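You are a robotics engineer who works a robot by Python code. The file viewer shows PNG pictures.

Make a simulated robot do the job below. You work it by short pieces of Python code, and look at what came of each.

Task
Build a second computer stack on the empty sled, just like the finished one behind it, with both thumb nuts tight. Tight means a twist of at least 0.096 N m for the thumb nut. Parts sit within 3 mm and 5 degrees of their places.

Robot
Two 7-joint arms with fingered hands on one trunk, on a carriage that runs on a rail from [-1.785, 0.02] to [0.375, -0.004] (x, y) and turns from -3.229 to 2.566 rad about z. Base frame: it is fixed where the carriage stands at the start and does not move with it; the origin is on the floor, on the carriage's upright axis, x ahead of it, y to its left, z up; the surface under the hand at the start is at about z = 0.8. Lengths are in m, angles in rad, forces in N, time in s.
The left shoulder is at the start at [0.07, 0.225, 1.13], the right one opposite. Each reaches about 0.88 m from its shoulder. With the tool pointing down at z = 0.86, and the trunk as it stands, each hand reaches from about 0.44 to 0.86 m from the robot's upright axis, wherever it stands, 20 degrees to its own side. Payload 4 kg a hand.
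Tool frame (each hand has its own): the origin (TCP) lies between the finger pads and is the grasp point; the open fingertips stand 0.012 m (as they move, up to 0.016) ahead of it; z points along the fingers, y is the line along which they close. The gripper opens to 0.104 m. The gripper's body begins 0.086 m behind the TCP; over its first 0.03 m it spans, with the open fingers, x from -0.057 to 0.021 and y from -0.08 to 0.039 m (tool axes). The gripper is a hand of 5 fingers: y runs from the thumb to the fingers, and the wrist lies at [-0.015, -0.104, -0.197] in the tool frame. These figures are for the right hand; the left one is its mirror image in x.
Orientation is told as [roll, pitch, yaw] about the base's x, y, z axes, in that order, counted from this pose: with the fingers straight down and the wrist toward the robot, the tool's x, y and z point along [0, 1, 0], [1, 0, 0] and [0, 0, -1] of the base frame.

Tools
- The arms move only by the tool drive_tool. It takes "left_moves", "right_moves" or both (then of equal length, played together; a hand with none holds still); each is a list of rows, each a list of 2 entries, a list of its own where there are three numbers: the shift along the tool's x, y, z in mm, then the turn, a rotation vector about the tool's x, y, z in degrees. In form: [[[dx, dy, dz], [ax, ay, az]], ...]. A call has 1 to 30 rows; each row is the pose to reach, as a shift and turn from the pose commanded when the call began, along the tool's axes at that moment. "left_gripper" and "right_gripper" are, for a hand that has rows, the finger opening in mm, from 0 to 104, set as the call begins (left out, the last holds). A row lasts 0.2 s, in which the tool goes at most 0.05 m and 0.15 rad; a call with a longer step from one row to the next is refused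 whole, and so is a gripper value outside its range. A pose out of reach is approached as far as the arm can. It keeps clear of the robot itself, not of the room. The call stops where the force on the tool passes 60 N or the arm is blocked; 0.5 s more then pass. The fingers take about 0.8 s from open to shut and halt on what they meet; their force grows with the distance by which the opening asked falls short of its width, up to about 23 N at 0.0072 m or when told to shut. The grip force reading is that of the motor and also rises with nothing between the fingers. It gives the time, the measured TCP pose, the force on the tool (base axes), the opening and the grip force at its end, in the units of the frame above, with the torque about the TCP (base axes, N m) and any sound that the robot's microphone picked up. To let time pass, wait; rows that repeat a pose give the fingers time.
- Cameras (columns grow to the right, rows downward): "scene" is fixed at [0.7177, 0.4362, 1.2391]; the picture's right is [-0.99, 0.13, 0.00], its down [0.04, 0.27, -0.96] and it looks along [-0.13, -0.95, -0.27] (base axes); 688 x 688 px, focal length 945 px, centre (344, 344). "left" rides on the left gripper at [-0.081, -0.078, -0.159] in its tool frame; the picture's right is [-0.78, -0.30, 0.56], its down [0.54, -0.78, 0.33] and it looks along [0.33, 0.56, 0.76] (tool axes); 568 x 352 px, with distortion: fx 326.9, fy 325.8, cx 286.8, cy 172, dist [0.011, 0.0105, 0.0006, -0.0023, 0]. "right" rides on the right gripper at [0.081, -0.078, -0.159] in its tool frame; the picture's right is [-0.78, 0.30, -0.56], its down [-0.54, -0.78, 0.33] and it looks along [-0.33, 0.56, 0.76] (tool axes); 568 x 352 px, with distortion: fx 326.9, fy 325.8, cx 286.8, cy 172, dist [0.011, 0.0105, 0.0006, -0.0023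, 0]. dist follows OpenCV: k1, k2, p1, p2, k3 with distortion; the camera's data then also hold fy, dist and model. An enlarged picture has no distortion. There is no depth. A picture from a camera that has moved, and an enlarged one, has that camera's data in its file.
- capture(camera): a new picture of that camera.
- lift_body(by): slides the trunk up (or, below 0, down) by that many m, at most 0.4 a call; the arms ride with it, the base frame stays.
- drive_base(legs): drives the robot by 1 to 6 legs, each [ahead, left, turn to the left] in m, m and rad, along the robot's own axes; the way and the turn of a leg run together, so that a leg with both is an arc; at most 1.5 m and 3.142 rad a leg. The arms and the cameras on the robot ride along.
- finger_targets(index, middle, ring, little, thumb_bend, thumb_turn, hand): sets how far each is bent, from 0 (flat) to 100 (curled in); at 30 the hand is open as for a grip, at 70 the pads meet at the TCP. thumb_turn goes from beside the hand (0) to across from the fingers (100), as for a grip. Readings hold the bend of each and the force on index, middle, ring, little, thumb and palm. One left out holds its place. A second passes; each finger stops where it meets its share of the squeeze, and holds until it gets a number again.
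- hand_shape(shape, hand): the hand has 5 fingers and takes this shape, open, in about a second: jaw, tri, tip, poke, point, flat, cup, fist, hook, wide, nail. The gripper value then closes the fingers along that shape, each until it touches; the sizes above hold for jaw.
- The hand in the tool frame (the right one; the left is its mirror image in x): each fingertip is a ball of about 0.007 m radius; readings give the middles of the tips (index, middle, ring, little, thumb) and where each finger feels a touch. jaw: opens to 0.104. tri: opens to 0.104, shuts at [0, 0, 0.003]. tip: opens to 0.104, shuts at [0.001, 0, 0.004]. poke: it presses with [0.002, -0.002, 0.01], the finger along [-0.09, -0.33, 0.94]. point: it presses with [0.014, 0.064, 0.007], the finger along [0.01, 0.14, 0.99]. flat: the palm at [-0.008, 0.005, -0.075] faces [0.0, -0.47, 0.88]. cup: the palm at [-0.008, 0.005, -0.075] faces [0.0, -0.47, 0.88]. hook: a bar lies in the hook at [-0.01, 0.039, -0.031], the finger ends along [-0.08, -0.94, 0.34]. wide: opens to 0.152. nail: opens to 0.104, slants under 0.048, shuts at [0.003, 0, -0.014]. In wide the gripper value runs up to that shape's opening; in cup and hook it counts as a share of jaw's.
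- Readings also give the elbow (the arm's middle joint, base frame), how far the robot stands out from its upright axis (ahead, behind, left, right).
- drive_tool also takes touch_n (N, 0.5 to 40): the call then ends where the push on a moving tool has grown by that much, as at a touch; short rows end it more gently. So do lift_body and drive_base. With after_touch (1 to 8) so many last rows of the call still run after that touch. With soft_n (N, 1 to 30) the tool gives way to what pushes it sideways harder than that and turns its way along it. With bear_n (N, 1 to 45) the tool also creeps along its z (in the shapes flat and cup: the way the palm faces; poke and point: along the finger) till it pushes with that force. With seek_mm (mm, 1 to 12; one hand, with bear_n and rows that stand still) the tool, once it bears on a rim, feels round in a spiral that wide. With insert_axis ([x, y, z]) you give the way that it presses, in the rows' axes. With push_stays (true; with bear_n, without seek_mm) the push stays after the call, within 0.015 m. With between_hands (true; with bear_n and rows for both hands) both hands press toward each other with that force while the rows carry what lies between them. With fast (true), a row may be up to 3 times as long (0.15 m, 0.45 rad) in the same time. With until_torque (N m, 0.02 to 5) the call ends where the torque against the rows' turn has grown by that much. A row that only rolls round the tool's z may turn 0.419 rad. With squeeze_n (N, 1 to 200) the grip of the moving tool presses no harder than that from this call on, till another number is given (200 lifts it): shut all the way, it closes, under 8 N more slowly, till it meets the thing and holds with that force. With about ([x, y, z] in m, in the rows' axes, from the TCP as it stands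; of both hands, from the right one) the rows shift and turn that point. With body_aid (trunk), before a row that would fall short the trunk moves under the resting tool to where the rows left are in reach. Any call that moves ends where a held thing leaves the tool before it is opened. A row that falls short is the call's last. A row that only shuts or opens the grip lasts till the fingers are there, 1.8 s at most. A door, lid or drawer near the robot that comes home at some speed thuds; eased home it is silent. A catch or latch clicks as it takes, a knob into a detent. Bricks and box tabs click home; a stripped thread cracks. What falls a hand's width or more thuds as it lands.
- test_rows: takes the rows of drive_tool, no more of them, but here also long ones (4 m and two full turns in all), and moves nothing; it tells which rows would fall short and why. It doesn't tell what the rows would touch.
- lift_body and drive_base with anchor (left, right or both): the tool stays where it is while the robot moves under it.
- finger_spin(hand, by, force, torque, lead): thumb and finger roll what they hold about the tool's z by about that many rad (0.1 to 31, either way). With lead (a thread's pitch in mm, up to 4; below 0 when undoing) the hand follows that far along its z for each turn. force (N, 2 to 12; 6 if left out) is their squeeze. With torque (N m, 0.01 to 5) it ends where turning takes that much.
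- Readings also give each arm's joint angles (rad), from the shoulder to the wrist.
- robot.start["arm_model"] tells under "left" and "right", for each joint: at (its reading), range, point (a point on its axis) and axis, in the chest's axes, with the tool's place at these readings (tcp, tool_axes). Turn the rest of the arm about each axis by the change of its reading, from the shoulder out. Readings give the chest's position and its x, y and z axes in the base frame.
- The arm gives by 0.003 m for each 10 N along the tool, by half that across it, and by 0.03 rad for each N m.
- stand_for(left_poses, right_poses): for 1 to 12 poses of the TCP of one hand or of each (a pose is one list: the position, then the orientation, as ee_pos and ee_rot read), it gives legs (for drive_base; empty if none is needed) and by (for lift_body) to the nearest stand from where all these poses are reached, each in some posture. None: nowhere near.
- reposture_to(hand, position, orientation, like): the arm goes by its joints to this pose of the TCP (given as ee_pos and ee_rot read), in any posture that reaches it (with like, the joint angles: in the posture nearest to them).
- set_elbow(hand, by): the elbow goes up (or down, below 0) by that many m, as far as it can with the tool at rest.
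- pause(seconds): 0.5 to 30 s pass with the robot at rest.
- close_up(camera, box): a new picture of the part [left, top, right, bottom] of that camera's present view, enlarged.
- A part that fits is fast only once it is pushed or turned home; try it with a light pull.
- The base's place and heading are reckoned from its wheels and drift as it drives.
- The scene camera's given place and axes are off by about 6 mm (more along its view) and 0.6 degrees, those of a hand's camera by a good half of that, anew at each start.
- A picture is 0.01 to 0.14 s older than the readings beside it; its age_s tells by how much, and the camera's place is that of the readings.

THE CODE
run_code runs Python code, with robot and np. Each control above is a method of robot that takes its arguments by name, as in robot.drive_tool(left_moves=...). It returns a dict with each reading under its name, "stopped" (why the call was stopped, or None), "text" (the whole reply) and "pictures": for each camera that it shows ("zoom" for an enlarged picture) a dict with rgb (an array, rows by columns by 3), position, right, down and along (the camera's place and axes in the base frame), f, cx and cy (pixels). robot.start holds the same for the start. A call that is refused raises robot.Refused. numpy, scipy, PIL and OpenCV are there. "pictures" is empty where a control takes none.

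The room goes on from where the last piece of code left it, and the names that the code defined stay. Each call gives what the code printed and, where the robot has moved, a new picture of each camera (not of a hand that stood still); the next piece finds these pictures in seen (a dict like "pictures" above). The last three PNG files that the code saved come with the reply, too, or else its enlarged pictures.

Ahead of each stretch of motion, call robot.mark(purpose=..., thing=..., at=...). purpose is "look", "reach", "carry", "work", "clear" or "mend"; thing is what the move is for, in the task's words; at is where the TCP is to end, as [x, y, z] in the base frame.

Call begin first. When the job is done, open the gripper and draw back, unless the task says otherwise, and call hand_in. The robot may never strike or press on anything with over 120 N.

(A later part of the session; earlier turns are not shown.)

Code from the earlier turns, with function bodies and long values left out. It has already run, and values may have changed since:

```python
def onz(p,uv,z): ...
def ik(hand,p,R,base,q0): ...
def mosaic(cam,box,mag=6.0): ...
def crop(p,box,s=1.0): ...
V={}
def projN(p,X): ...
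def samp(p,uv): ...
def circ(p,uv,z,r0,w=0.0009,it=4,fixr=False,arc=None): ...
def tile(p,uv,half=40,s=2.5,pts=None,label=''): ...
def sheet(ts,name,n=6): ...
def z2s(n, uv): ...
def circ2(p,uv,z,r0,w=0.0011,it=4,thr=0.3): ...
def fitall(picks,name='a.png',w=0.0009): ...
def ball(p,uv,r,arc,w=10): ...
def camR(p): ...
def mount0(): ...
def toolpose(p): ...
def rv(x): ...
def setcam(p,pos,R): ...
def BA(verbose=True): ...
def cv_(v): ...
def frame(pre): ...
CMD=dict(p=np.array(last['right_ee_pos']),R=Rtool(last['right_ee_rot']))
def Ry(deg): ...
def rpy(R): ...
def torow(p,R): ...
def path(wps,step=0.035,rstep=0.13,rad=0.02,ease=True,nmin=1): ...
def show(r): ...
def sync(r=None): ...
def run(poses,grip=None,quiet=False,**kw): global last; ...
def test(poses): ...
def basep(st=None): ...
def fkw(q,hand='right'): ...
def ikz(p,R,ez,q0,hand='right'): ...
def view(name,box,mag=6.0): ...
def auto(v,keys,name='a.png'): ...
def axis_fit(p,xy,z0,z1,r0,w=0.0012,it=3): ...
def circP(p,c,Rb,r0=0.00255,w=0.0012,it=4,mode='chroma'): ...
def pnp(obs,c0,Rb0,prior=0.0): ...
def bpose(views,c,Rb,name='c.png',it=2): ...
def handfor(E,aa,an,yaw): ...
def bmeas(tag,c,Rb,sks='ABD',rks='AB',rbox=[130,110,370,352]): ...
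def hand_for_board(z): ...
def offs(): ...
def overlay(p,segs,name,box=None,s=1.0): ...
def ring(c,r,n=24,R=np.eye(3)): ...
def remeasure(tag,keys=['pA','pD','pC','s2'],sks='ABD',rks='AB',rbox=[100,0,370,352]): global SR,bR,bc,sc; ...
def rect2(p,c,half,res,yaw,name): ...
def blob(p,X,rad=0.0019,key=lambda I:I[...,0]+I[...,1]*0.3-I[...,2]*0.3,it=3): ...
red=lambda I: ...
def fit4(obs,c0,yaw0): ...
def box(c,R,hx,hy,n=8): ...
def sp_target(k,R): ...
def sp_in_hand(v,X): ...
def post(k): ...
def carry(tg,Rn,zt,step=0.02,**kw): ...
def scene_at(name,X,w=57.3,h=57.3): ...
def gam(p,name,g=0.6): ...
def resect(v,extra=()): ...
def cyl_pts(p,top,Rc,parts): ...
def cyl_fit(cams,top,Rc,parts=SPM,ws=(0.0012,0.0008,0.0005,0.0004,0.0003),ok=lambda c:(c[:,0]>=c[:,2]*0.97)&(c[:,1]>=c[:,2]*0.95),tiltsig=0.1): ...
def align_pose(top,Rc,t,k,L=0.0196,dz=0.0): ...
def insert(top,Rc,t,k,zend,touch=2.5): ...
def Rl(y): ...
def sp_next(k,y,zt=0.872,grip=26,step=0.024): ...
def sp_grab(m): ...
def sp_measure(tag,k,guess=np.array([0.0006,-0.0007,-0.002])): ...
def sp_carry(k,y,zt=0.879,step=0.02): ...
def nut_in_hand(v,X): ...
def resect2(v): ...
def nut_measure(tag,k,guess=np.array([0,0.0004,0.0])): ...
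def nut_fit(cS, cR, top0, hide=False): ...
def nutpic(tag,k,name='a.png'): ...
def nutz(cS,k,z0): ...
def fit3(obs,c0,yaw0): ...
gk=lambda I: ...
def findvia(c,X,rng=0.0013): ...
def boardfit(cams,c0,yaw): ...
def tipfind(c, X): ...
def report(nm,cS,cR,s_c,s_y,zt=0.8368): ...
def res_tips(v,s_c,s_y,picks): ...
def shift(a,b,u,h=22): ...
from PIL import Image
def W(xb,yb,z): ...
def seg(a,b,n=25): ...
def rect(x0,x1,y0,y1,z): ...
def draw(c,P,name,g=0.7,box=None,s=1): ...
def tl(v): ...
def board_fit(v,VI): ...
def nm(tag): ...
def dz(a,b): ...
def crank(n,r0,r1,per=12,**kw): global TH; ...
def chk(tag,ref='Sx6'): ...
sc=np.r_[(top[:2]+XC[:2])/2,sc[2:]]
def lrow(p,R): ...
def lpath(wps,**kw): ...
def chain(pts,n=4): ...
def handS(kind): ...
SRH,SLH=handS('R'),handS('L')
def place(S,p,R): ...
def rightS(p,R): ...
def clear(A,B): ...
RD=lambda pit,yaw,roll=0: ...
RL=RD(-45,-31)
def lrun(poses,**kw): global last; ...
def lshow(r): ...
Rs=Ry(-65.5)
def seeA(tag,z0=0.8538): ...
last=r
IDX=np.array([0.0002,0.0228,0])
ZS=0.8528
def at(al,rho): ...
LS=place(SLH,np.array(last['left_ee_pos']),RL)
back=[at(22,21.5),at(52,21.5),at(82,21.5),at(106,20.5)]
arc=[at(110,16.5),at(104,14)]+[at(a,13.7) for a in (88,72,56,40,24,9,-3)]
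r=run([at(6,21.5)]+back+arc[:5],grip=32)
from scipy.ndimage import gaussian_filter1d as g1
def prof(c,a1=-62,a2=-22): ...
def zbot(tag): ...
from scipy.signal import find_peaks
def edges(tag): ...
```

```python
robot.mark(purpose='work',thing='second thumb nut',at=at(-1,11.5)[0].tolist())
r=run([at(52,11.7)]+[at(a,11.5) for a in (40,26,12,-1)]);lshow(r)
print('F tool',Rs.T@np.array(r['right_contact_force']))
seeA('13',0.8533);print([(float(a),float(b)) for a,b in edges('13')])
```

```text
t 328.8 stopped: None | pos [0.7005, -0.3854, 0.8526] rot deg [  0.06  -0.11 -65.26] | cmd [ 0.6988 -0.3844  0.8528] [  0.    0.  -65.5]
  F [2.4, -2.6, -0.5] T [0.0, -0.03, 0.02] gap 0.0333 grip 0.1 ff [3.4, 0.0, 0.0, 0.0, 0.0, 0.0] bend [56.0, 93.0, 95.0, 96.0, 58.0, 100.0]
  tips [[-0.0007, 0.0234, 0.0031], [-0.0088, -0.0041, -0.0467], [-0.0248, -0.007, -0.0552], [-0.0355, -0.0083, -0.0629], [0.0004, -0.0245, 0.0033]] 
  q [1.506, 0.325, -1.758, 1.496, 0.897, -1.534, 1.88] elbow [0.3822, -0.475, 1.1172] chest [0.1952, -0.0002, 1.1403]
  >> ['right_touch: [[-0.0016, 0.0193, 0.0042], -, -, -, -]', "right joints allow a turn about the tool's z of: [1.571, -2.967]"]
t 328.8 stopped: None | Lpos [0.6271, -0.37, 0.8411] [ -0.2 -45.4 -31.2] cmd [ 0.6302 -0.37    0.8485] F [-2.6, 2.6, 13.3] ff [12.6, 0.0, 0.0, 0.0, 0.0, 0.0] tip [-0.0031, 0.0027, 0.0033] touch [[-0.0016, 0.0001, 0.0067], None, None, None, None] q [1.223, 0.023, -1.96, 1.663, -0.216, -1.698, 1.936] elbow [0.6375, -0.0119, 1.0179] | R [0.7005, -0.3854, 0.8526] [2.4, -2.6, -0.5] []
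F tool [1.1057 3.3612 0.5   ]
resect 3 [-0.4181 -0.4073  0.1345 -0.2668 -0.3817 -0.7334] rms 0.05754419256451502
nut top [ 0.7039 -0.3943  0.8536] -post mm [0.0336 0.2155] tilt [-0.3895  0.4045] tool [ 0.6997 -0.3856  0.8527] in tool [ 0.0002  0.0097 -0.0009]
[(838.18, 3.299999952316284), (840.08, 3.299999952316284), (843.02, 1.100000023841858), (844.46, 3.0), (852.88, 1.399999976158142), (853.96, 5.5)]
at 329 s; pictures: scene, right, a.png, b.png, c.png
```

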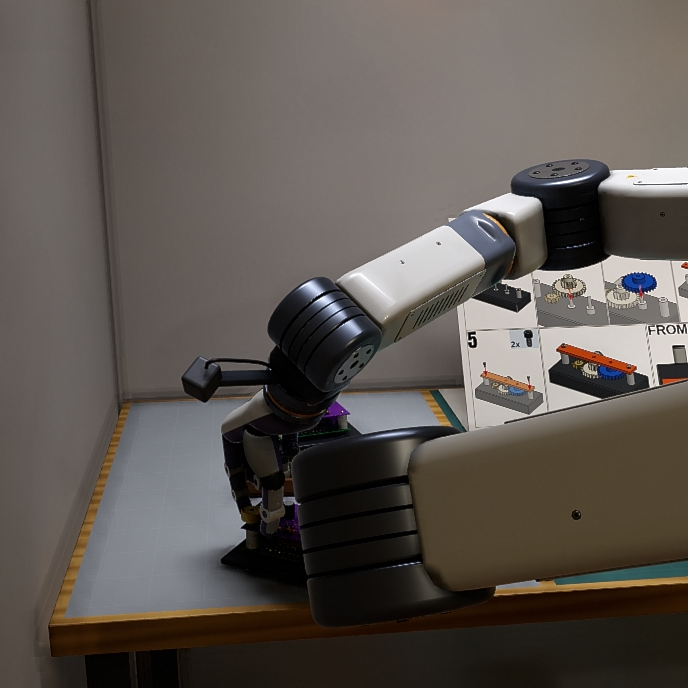

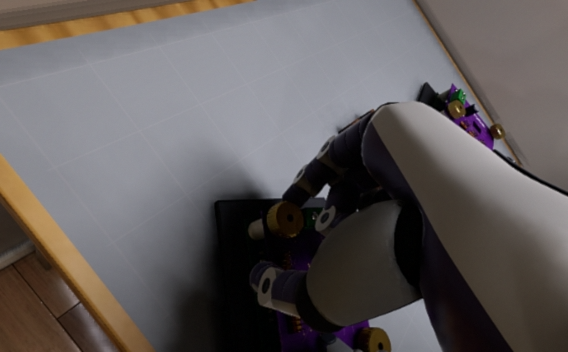

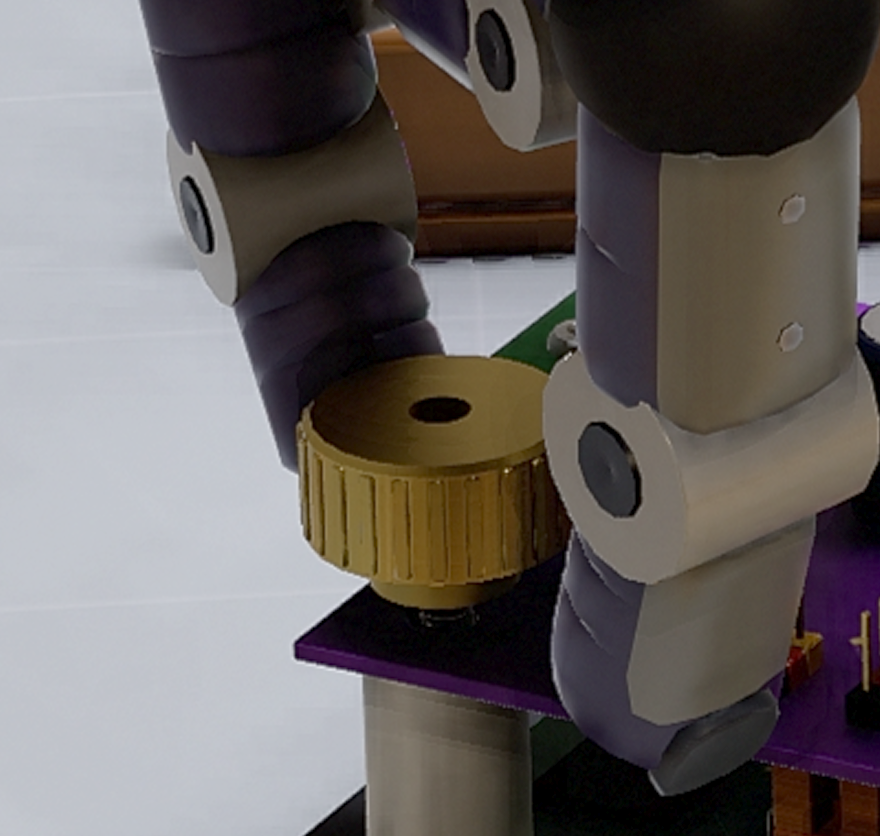

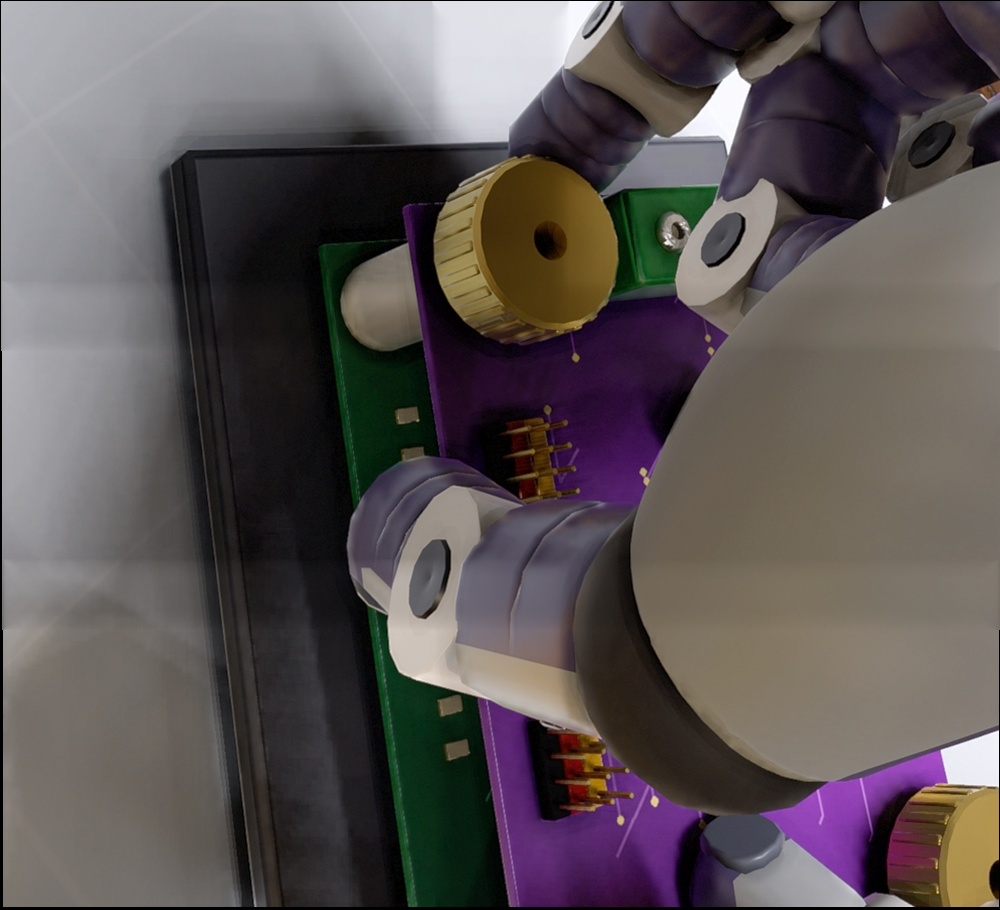

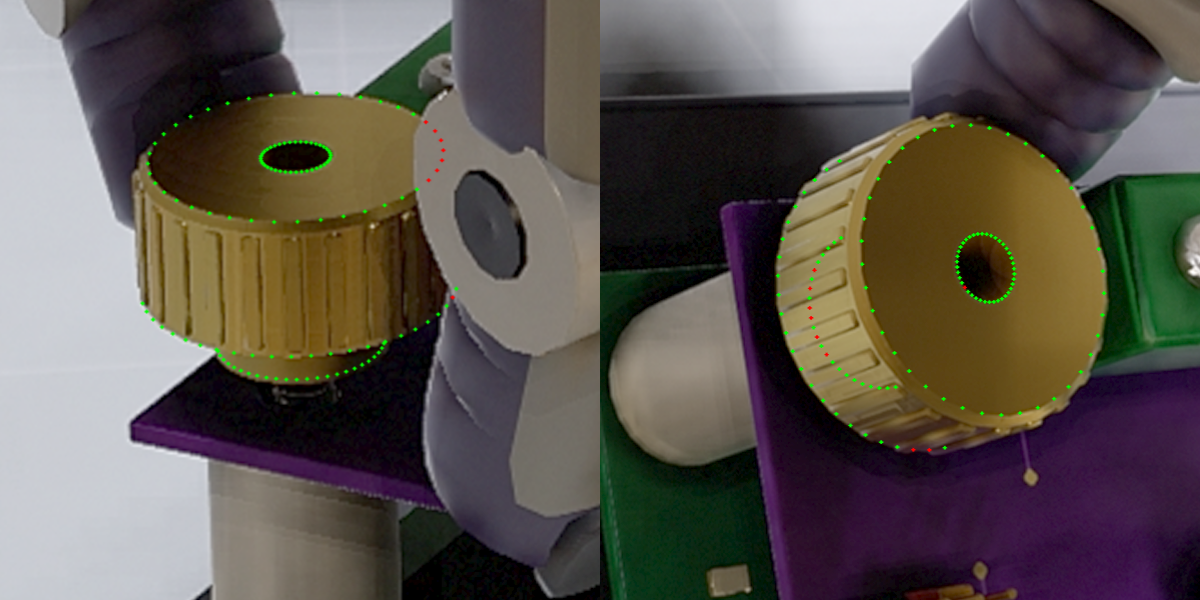

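```python
def stroke(rho=10.6):
    return [at(2,17),at(24,20),at(54,20.5),at(84,20.5),at(106,18.5),at(110,13.5),at(104,rho+0.3)]+[at(a,rho) for a in (88,71,54,37,20,6,-4)]
r=run(stroke());lshow(r)
print('F tool',Rs.T@np.array(r['right_contact_force']))
seeA('14',0.8531);print([(float(a),float(b)) for a,b in edges('14')])
for t_ in ('10','13','14'): nutz(cv_('Sa'+t_),'A',0.855)
```

```text
t 332.1 stopped: None | pos [0.6976, -0.3855, 0.8517] rot deg [ -0.17   0.11 -65.49] | cmd [ 0.6979 -0.3838  0.8528] [  0.    0.  -65.5]
  F [2.1, -3.8, -1.1] T [0.01, 0.0, 0.03] gap 0.0334 grip 0.0 ff [2.9, 0.0, 0.0, 0.0, 0.0, 0.1] bend [54.0, 93.0, 95.0, 96.0, 58.0, 100.0]
  tips [[-0.0014, 0.0263, 0.0044], [-0.0083, -0.0036, -0.0481], [-0.0248, -0.007, -0.0552], [-0.0355, -0.0083, -0.0629], [0.0004, -0.0245, 0.0033]] 
  q [1.51, 0.325, -1.759, 1.499, 0.906, -1.541, 1.883] elbow [0.3849, -0.4749, 1.1182] chest [0.195, -0.0003, 1.1401]
  >> ['right_touch: [[-0.0004, 0.0213, 0.0042], -, -, -, -]', "right joints allow a turn about the tool's z of: [1.571, -2.967]"]
t 332.1 stopped: None | Lpos [0.6271, -0.3701, 0.841] [ -0.2 -45.4 -31.2] cmd [ 0.6302 -0.37    0.8485] F [-2.1, 1.6, 12.8] ff [12.6, 0.1, 0.0, 0.1, 0.0, 0.0] tip [-0.0031, 0.0027, 0.0033] touch [[-0.0019, 0.0007, 0.0072], None, None, None, None] q [1.223, 0.023, -1.96, 1.662, -0.216, -1.698, 1.936] elbow [0.6375, -0.0119, 1.0179] | R [0.6976, -0.3855, 0.8517] [2.1, -3.8, -1.1] []
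F tool [0.3351 4.3287 1.1   ]
resect 2 [-0.0505 -0.1956  0.1823 -0.0746 -0.038  -0.0895] rms 0.024706048907504885
nut top [ 0.7038 -0.3943  0.8535] -post mm [-0.0313  0.3036] tilt [0.0798 0.277 ] tool [ 0.6973 -0.3853  0.8524] in tool [ 0.0022  0.0109 -0.0011]
[(838.18, 3.700000047683716), (840.12, 3.200000047683716), (841.04, 1.5), (842.94, 1.100000023841858), (844.3, 2.799999952316284), (852.72, 1.5), (853.78, 5.900000095367432)]
nut top z 0.85378 dx mm -0.03 r 2.27
nut top z 0.85352 dx mm -0.01 r 2.26
nut top z 0.85337 dx mm -0.01 r 2.28
at 332 s; pictures: scene, a.png, b.png, c.png
```

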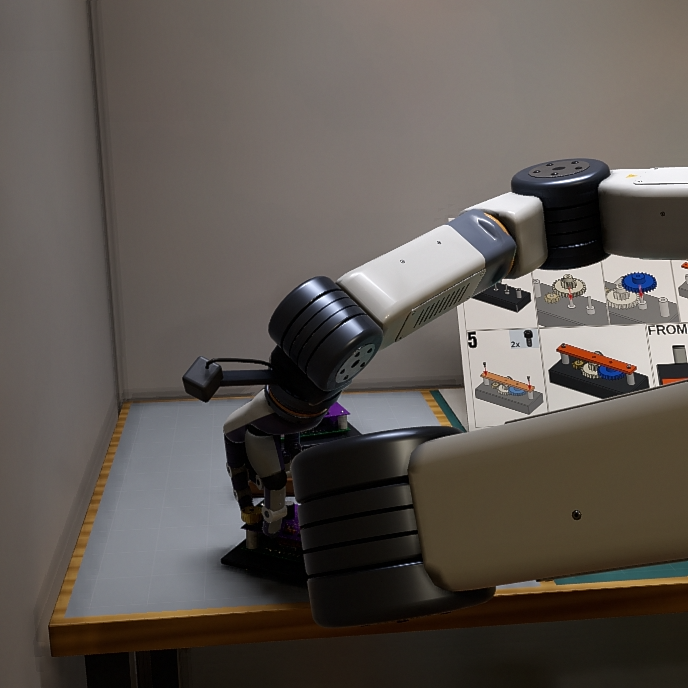

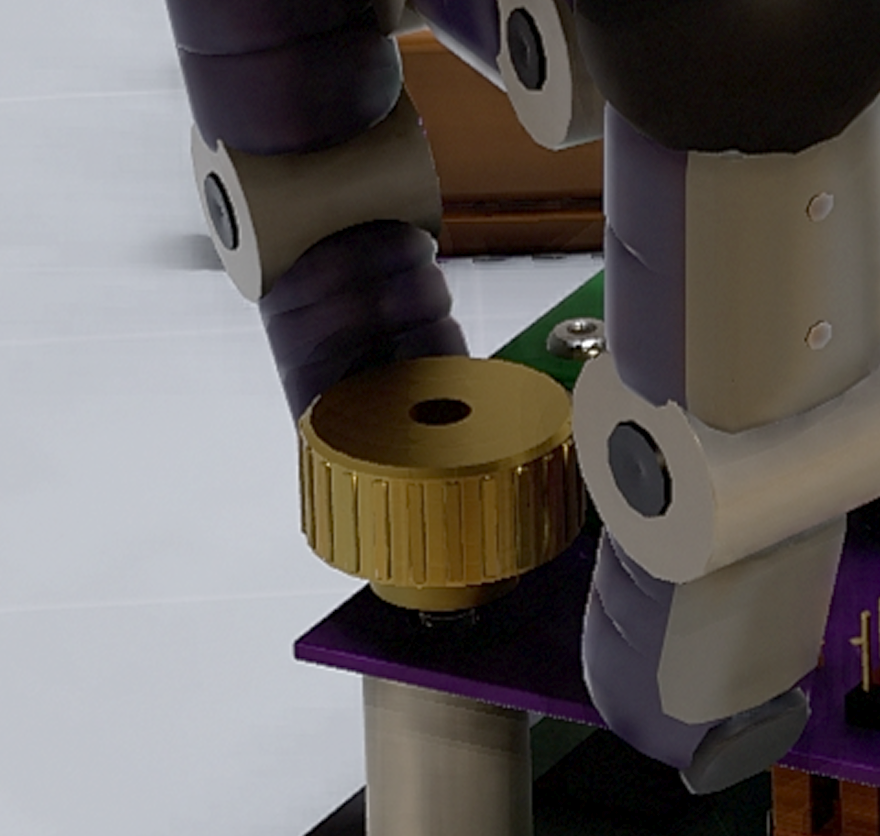

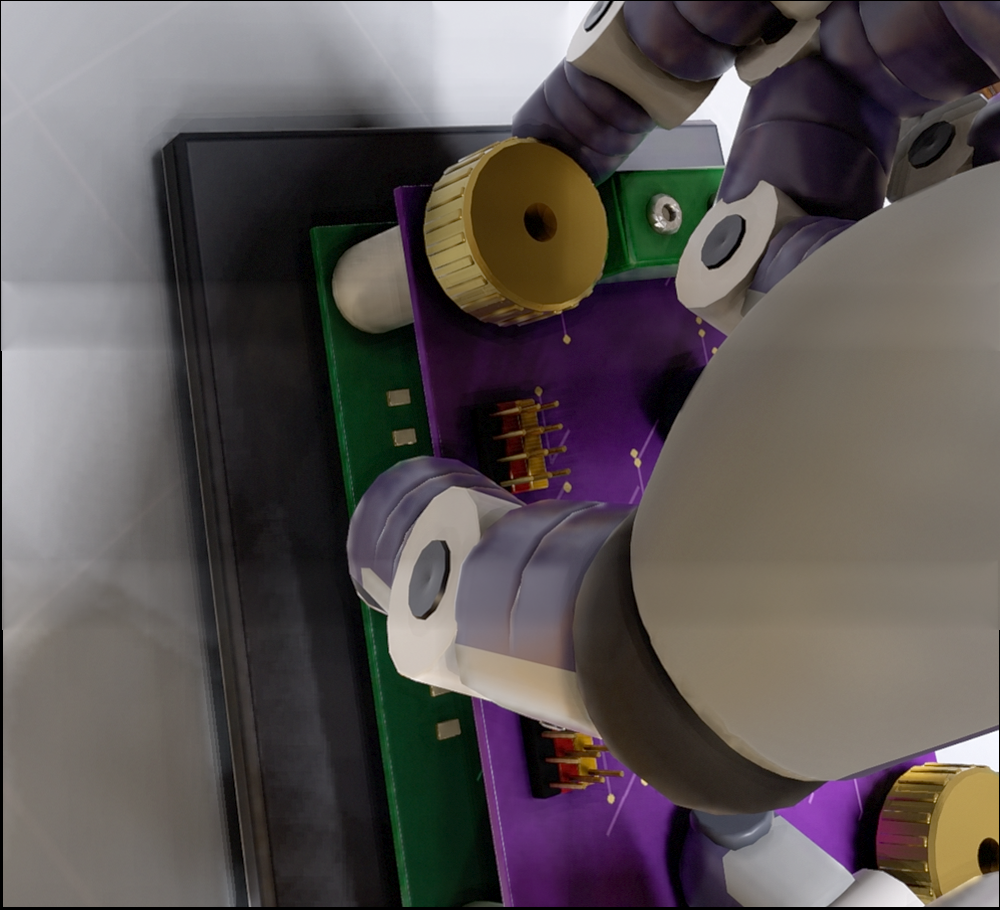

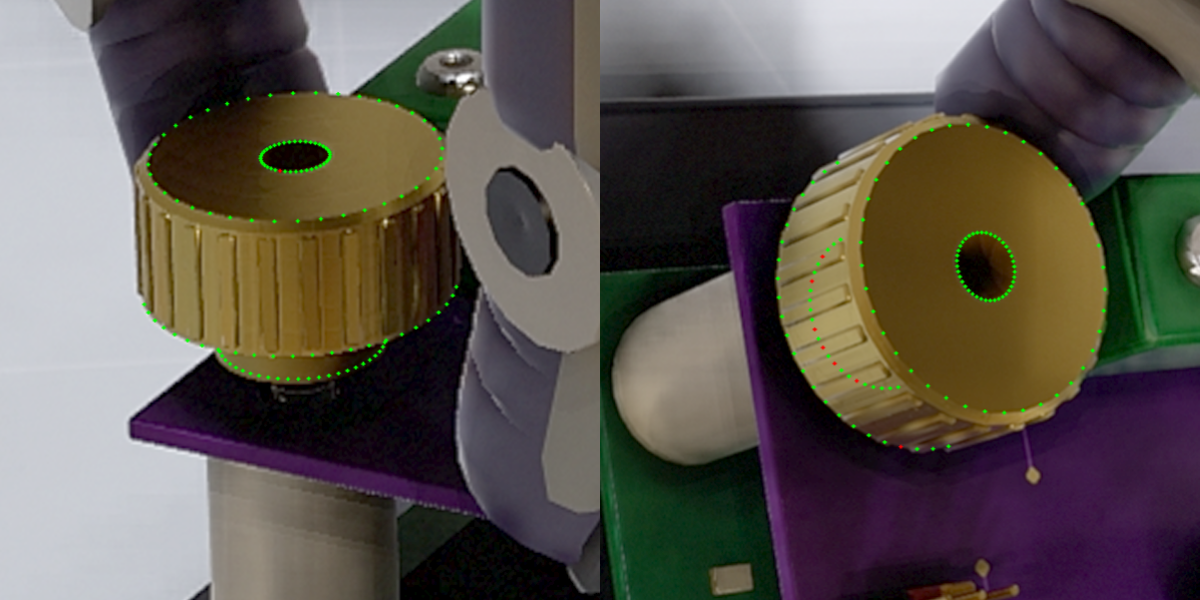

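```python
IDX=np.array([0.0002,0.0235,0])
r=run([at(2,17),at(24,20),at(54,20.5),at(84,20),at(100,17),at(100,13),at(90,12),at(74,12),at(58,12)])
print('F tool',Rs.T@np.array(r['right_contact_force']))
seeA('15',0.8531);print([(float(a),float(b)) for a,b in edges('15')])
```

```text
t 334.5 stopped: None | pos [0.7072, -0.3745, 0.8523] rot deg [ -0.11   0.17 -65.26] | cmd [ 0.7058 -0.3748  0.8528] [  0.    0.  -65.5]
  F [4.8, 1.9, -0.7] T [0.03, -0.01, 0.1] gap 0.0313 grip 0.0 ff [4.3, 0.0, 0.0, 0.0, 0.0, 0.1] bend [56.0, 93.0, 95.0, 96.0, 58.0, 100.0]
  tips [[-0.0007, 0.0251, 0.004], [-0.0091, -0.0044, -0.0468], [-0.0248, -0.007, -0.0552], [-0.0355, -0.0083, -0.0629], [-0.0005, -0.0238, 0.0033]] 
  q [1.497, 0.286, -1.754, 1.461, 0.901, -1.538, 1.88] elbow [0.3906, -0.4663, 1.1165] chest [0.1946, -0.0007, 1.1451]
  >> ['right_touch: [[-0.0043, 0.0224, 0.0041], -, -, -, -]', "right joints allow a turn about the tool's z of: [1.396, -2.967]"]
F tool [5.1557 0.2616 0.7   ]
resect 2 [ 0.2347  0.1615 -0.2948  0.026  -0.0448 -0.0799] rms 0.04485907524931874
nut top [ 0.7039 -0.3944  0.8534] -post mm [0.0483 0.1707] tilt [ 0.2799 -0.0417] tool [ 0.7073 -0.3741  0.8524] in tool [-0.0116  0.017  -0.001 ]
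[(838.16, 2.5999999046325684), (840.16, 3.299999952316284), (841.0, 1.399999976158142), (841.62, 0.8999999761581421), (841.92, 0.800000011920929), (842.9, 1.0), (843.82, 0.699999988079071), (844.28, 3.299999952316284), (852.7, 1.100000023841858), (853.26, 0.6000000238418579), (853.66, 2.4000000953674316), (857.26, 0.699999988079071)]
at 335 s; pictures: scene, right, a.png, b.png, c.png
```

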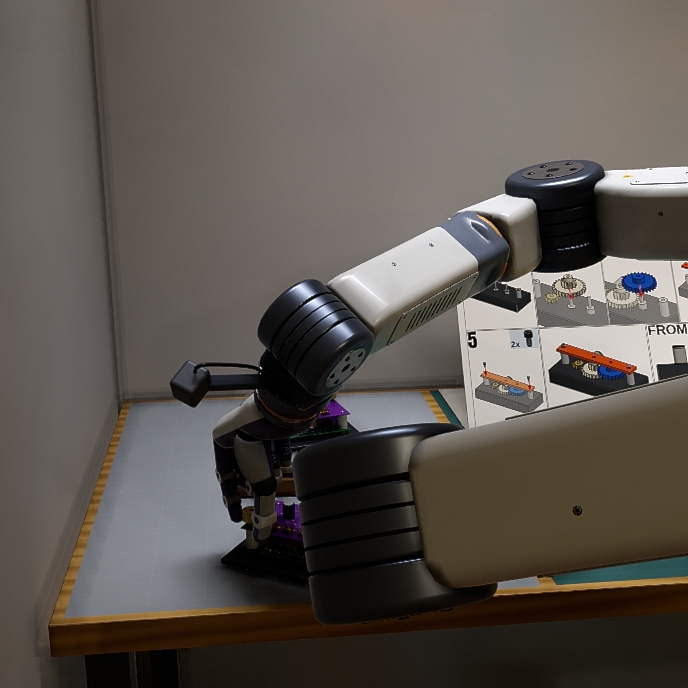

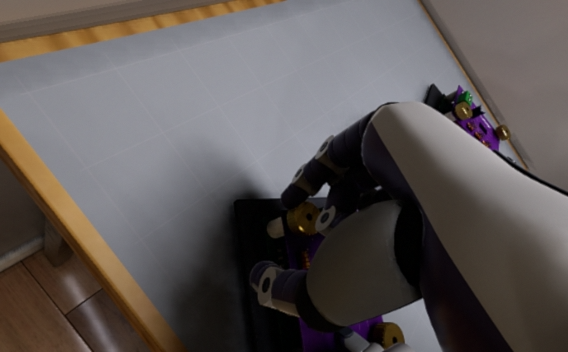

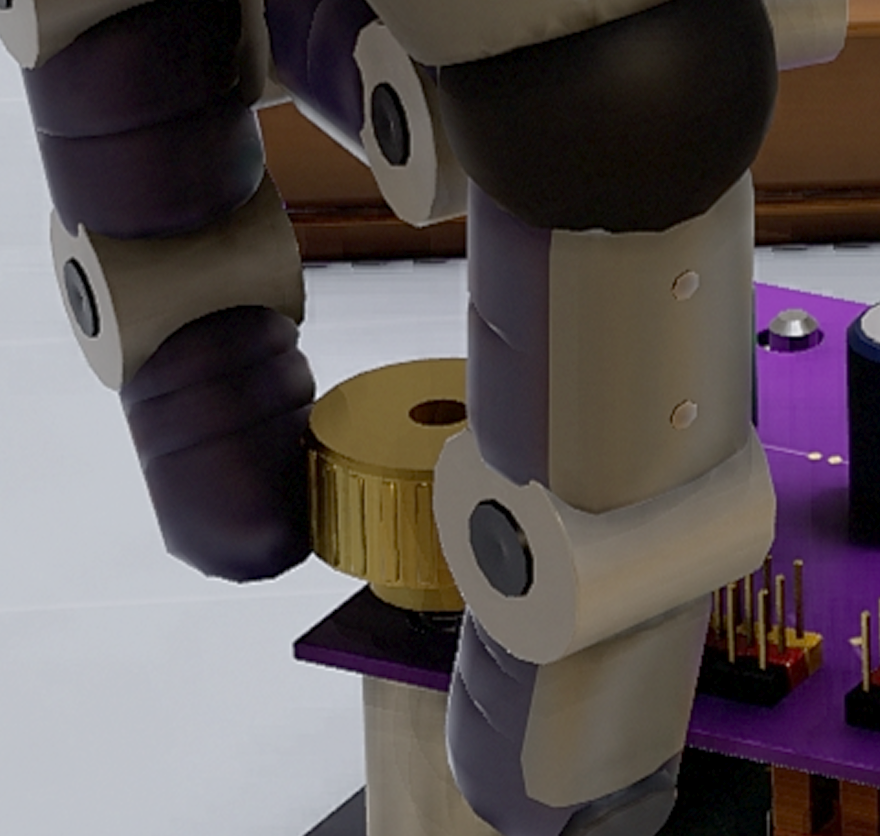

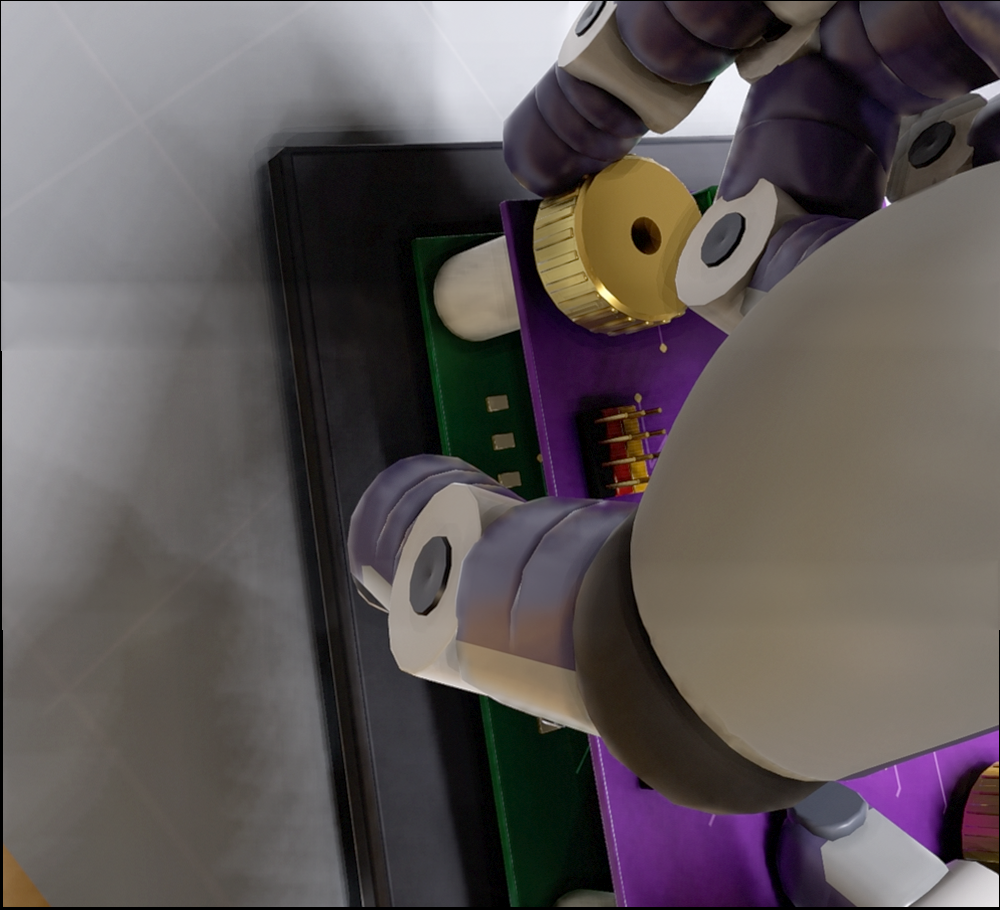

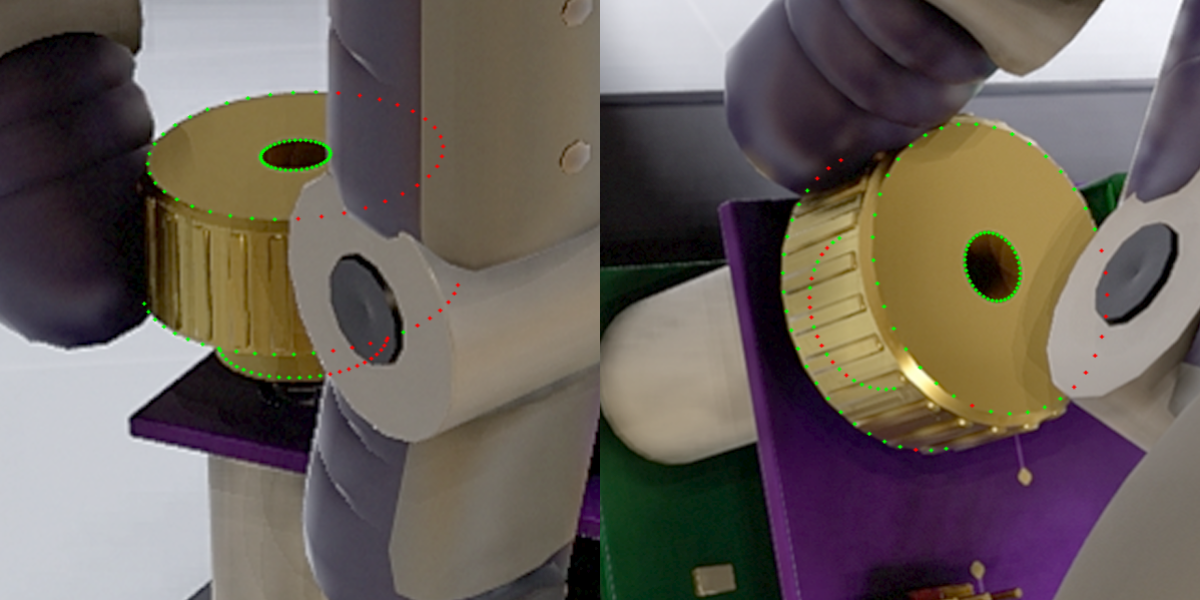

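```python
def arc(rho): return [at(a,rho) for a in (50,35,20,6,-5)]
def stroke(rho=10.3): return [at(-1,17.5),at(32,20.5),at(64,19),at(66,12)]+arc(rho)
robot.mark(purpose='work',thing='second thumb nut',at=at(-5,10.3)[0].tolist())
r=run(arc(10.3)+stroke()+stroke(),squeeze_n=10);lshow(r)
print('F tool',Rs.T@np.array(r['right_contact_force']))
def quick(tag):
    cS=scene_at('Sa'+tag,post('A')+[0,0,0.008]);gam(crop(cS,[144,154,544,534],2.2),'a.png',0.7);return nutz(cS,'A',0.855)
quick('16')
```

```text
t 339.6 stopped: None | pos [0.6973, -0.3844, 0.8537] rot deg [ -0.06   0.   -65.49] | cmd [ 0.6974 -0.383   0.8528] [  0.    0.  -65.5]
  F [3.3, -3.8, -1.1] T [0.01, -0.05, 0.04] gap 0.0339 grip 0.0 ff [4.2, 0.0, 0.1, 0.0, 0.1, 0.0] bend [55.0, 93.0, 95.0, 96.0, 58.0, 100.0]
  tips [[-0.0012, 0.0272, 0.0036], [-0.0091, -0.0044, -0.0468], [-0.0248, -0.007, -0.0552], [-0.0355, -0.0083, -0.0629], [-0.0005, -0.0238, 0.0033]] 
  q [1.478, 0.323, -1.74, 1.492, 0.874, -1.546, 1.878] elbow [0.3829, -0.4709, 1.1154] chest [0.1963, -0.0021, 1.1492]
  >> ['right_touch: [[-0.0007, 0.021, 0.0034], -, -, -, -]', "right joints allow a turn about the tool's z of: [1.571, -2.967]"]
t 339.6 stopped: None | Lpos [0.6273, -0.3703, 0.8411] [ -0.2 -45.3 -31.2] cmd [ 0.6302 -0.37    0.8485] F [-2.0, 2.4, 12.5] ff [11.7, 0.0, 0.0, 0.1, 0.0, 0.0] tip [-0.0031, 0.0027, 0.0033] touch [[-0.0016, 0.0005, 0.0069], None, None, None, None] q [1.213, 0.019, -1.969, 1.646, -0.223, -1.691, 1.944] elbow [0.6357, -0.0107, 1.0206] | R [0.6973, -0.3844, 0.8537] [3.3, -3.8, -1.1] []
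F tool [1.427  4.8263 1.1   ]
nut top z 0.85294 dx mm -0.02 r 2.26
at 340 s; pictures: scene, right, a.png
```

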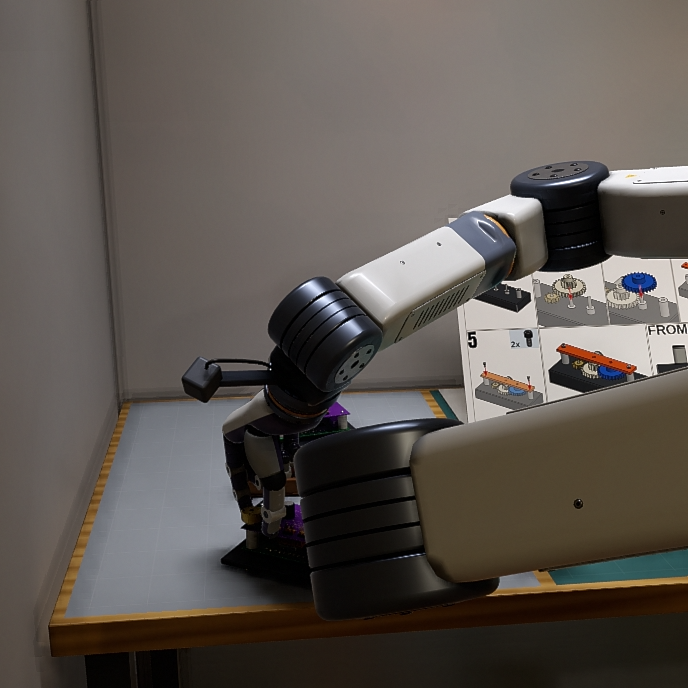

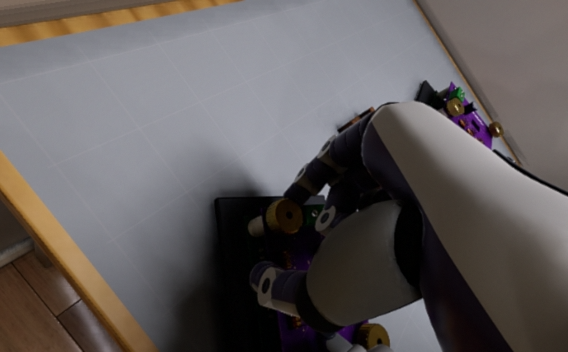

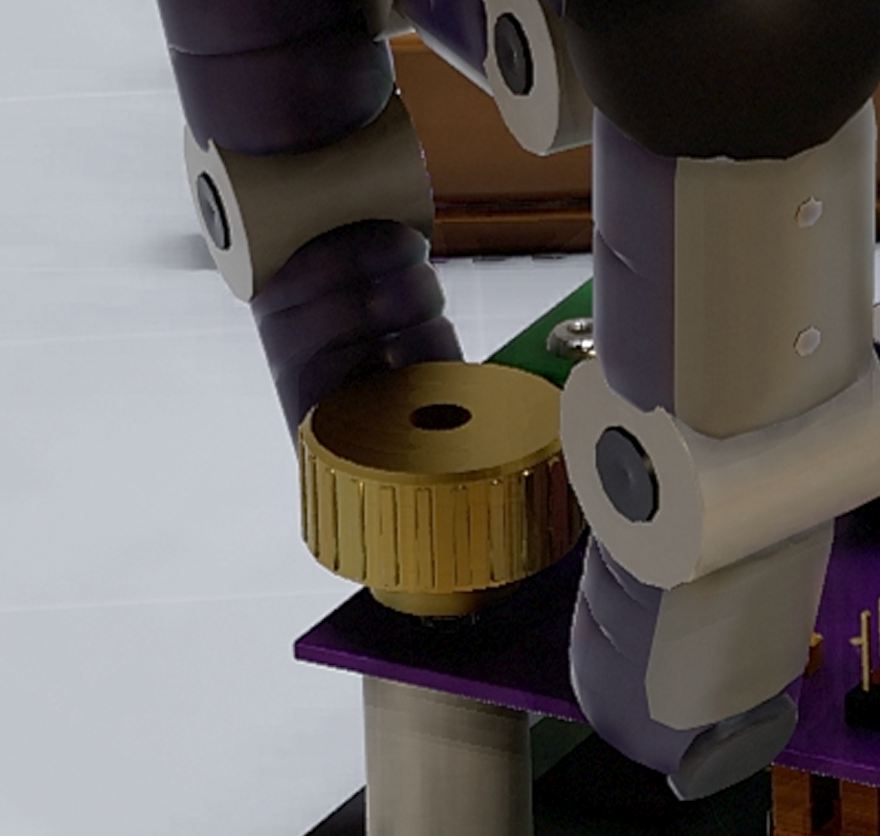

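```python
zt=0.85294
robot.mark(purpose='work',thing='second thumb nut',at=(at(-5,10.3)[0]-[0,0,0.0018]).tolist())
for it in range(4):
    ZS=min(0.8528,zt+0.0002)
    r=run(stroke(10.0)*3,quiet=True)
    z1=quick('17_%d'%it)
    print(r['time_s'],r['stopped'],r['right_ee_pos'],np.round(Rs.T@np.array(r['right_contact_force']),1),r.get('right_touch'),'L',r['left_contact_force'],r['chest position'],[l for l in r['text'].split('\n') if 'heard' in l])
    ok=r['stopped'] is None and 0.0002<zt-z1<0.0008 and r['left_contact_force'][2]>9;zt=z1
    if not ok or zt<0.8506: break
```

```text
nut top z 0.85513 dx mm -1.14 r 2.93
345.6 None [0.6984, -0.3831, 0.8514] [ 3.4  2.9 -0.3] [[-0.0022, 0.0259, 0.0035], None, None, None, None] L [-2.8, 2.5, 11.9] [0.1958, -0.0014, 1.146] []
at 346 s; pictures: scene, a.png
```

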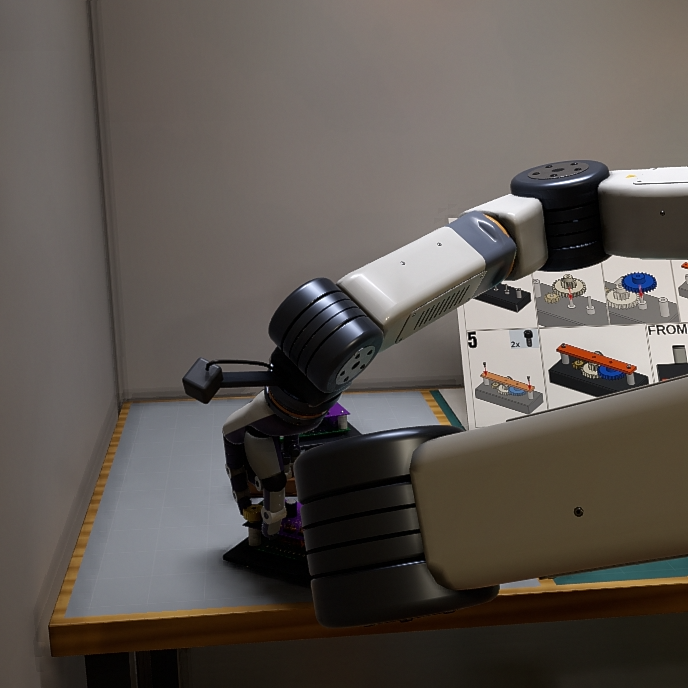

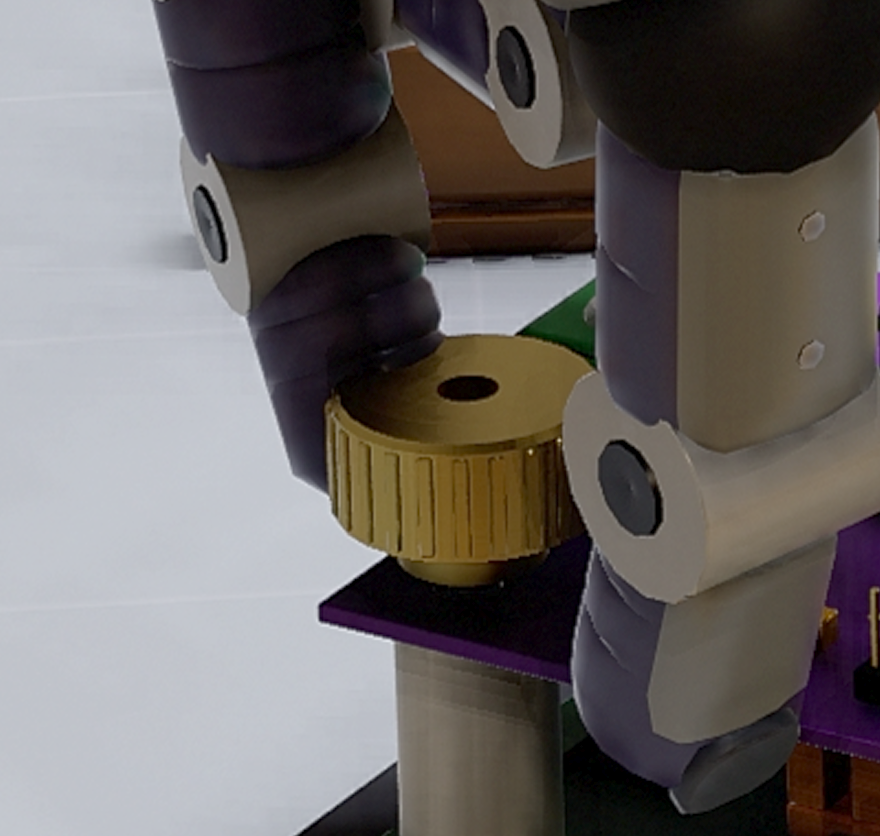

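```python
cQ=scene_at('Sx18',np.r_[sc[:2],0.83]+[0.03,0,0],w=90,h=90);gam(cQ,'a.png',0.7)
view('Ra18',[180,150,400,352],5.0);gam(V['Ra18'],'b.png',0.7)
cS=cv_('Sa17_0');c=cv_('Ra18')
Image.fromarray(robot.close_up(camera='left',box=[220,130,460,300])['pictures']['zoom']['rgb']).save('c.png')
uS=circ(cS,np.array([144+468/2.2,154+388/2.2]),0.8526,0.0022,w=0.0012,it=5)[0];print(onz(cS,uS,0.8526),post('A'))
lshow(last)
```

```text
[ 0.7017 -0.3999  0.8526] [ 0.7039 -0.3946  0.8449]
t 345.6 stopped: None | Lpos [0.6261, -0.3688, 0.8403] [  0.  -45.4 -31.2] cmd [ 0.6302 -0.37    0.8485] F [-2.8, 2.5, 11.9] ff [12.1, 0.0, 0.1, 0.0, 0.0, 0.1] tip [-0.0012, 0.0062, 0.0037] touch [[-0.001, 0.0078, 0.012], None, None, None, None] q [1.21, 0.021, -1.967, 1.649, -0.229, -1.695, 1.941] elbow [0.6356, -0.0097, 1.0214] | R [0.6984, -0.3831, 0.8514] [4.3, -1.2, 0.3] []
at 346 s; pictures: a.png, b.png, c.png
```

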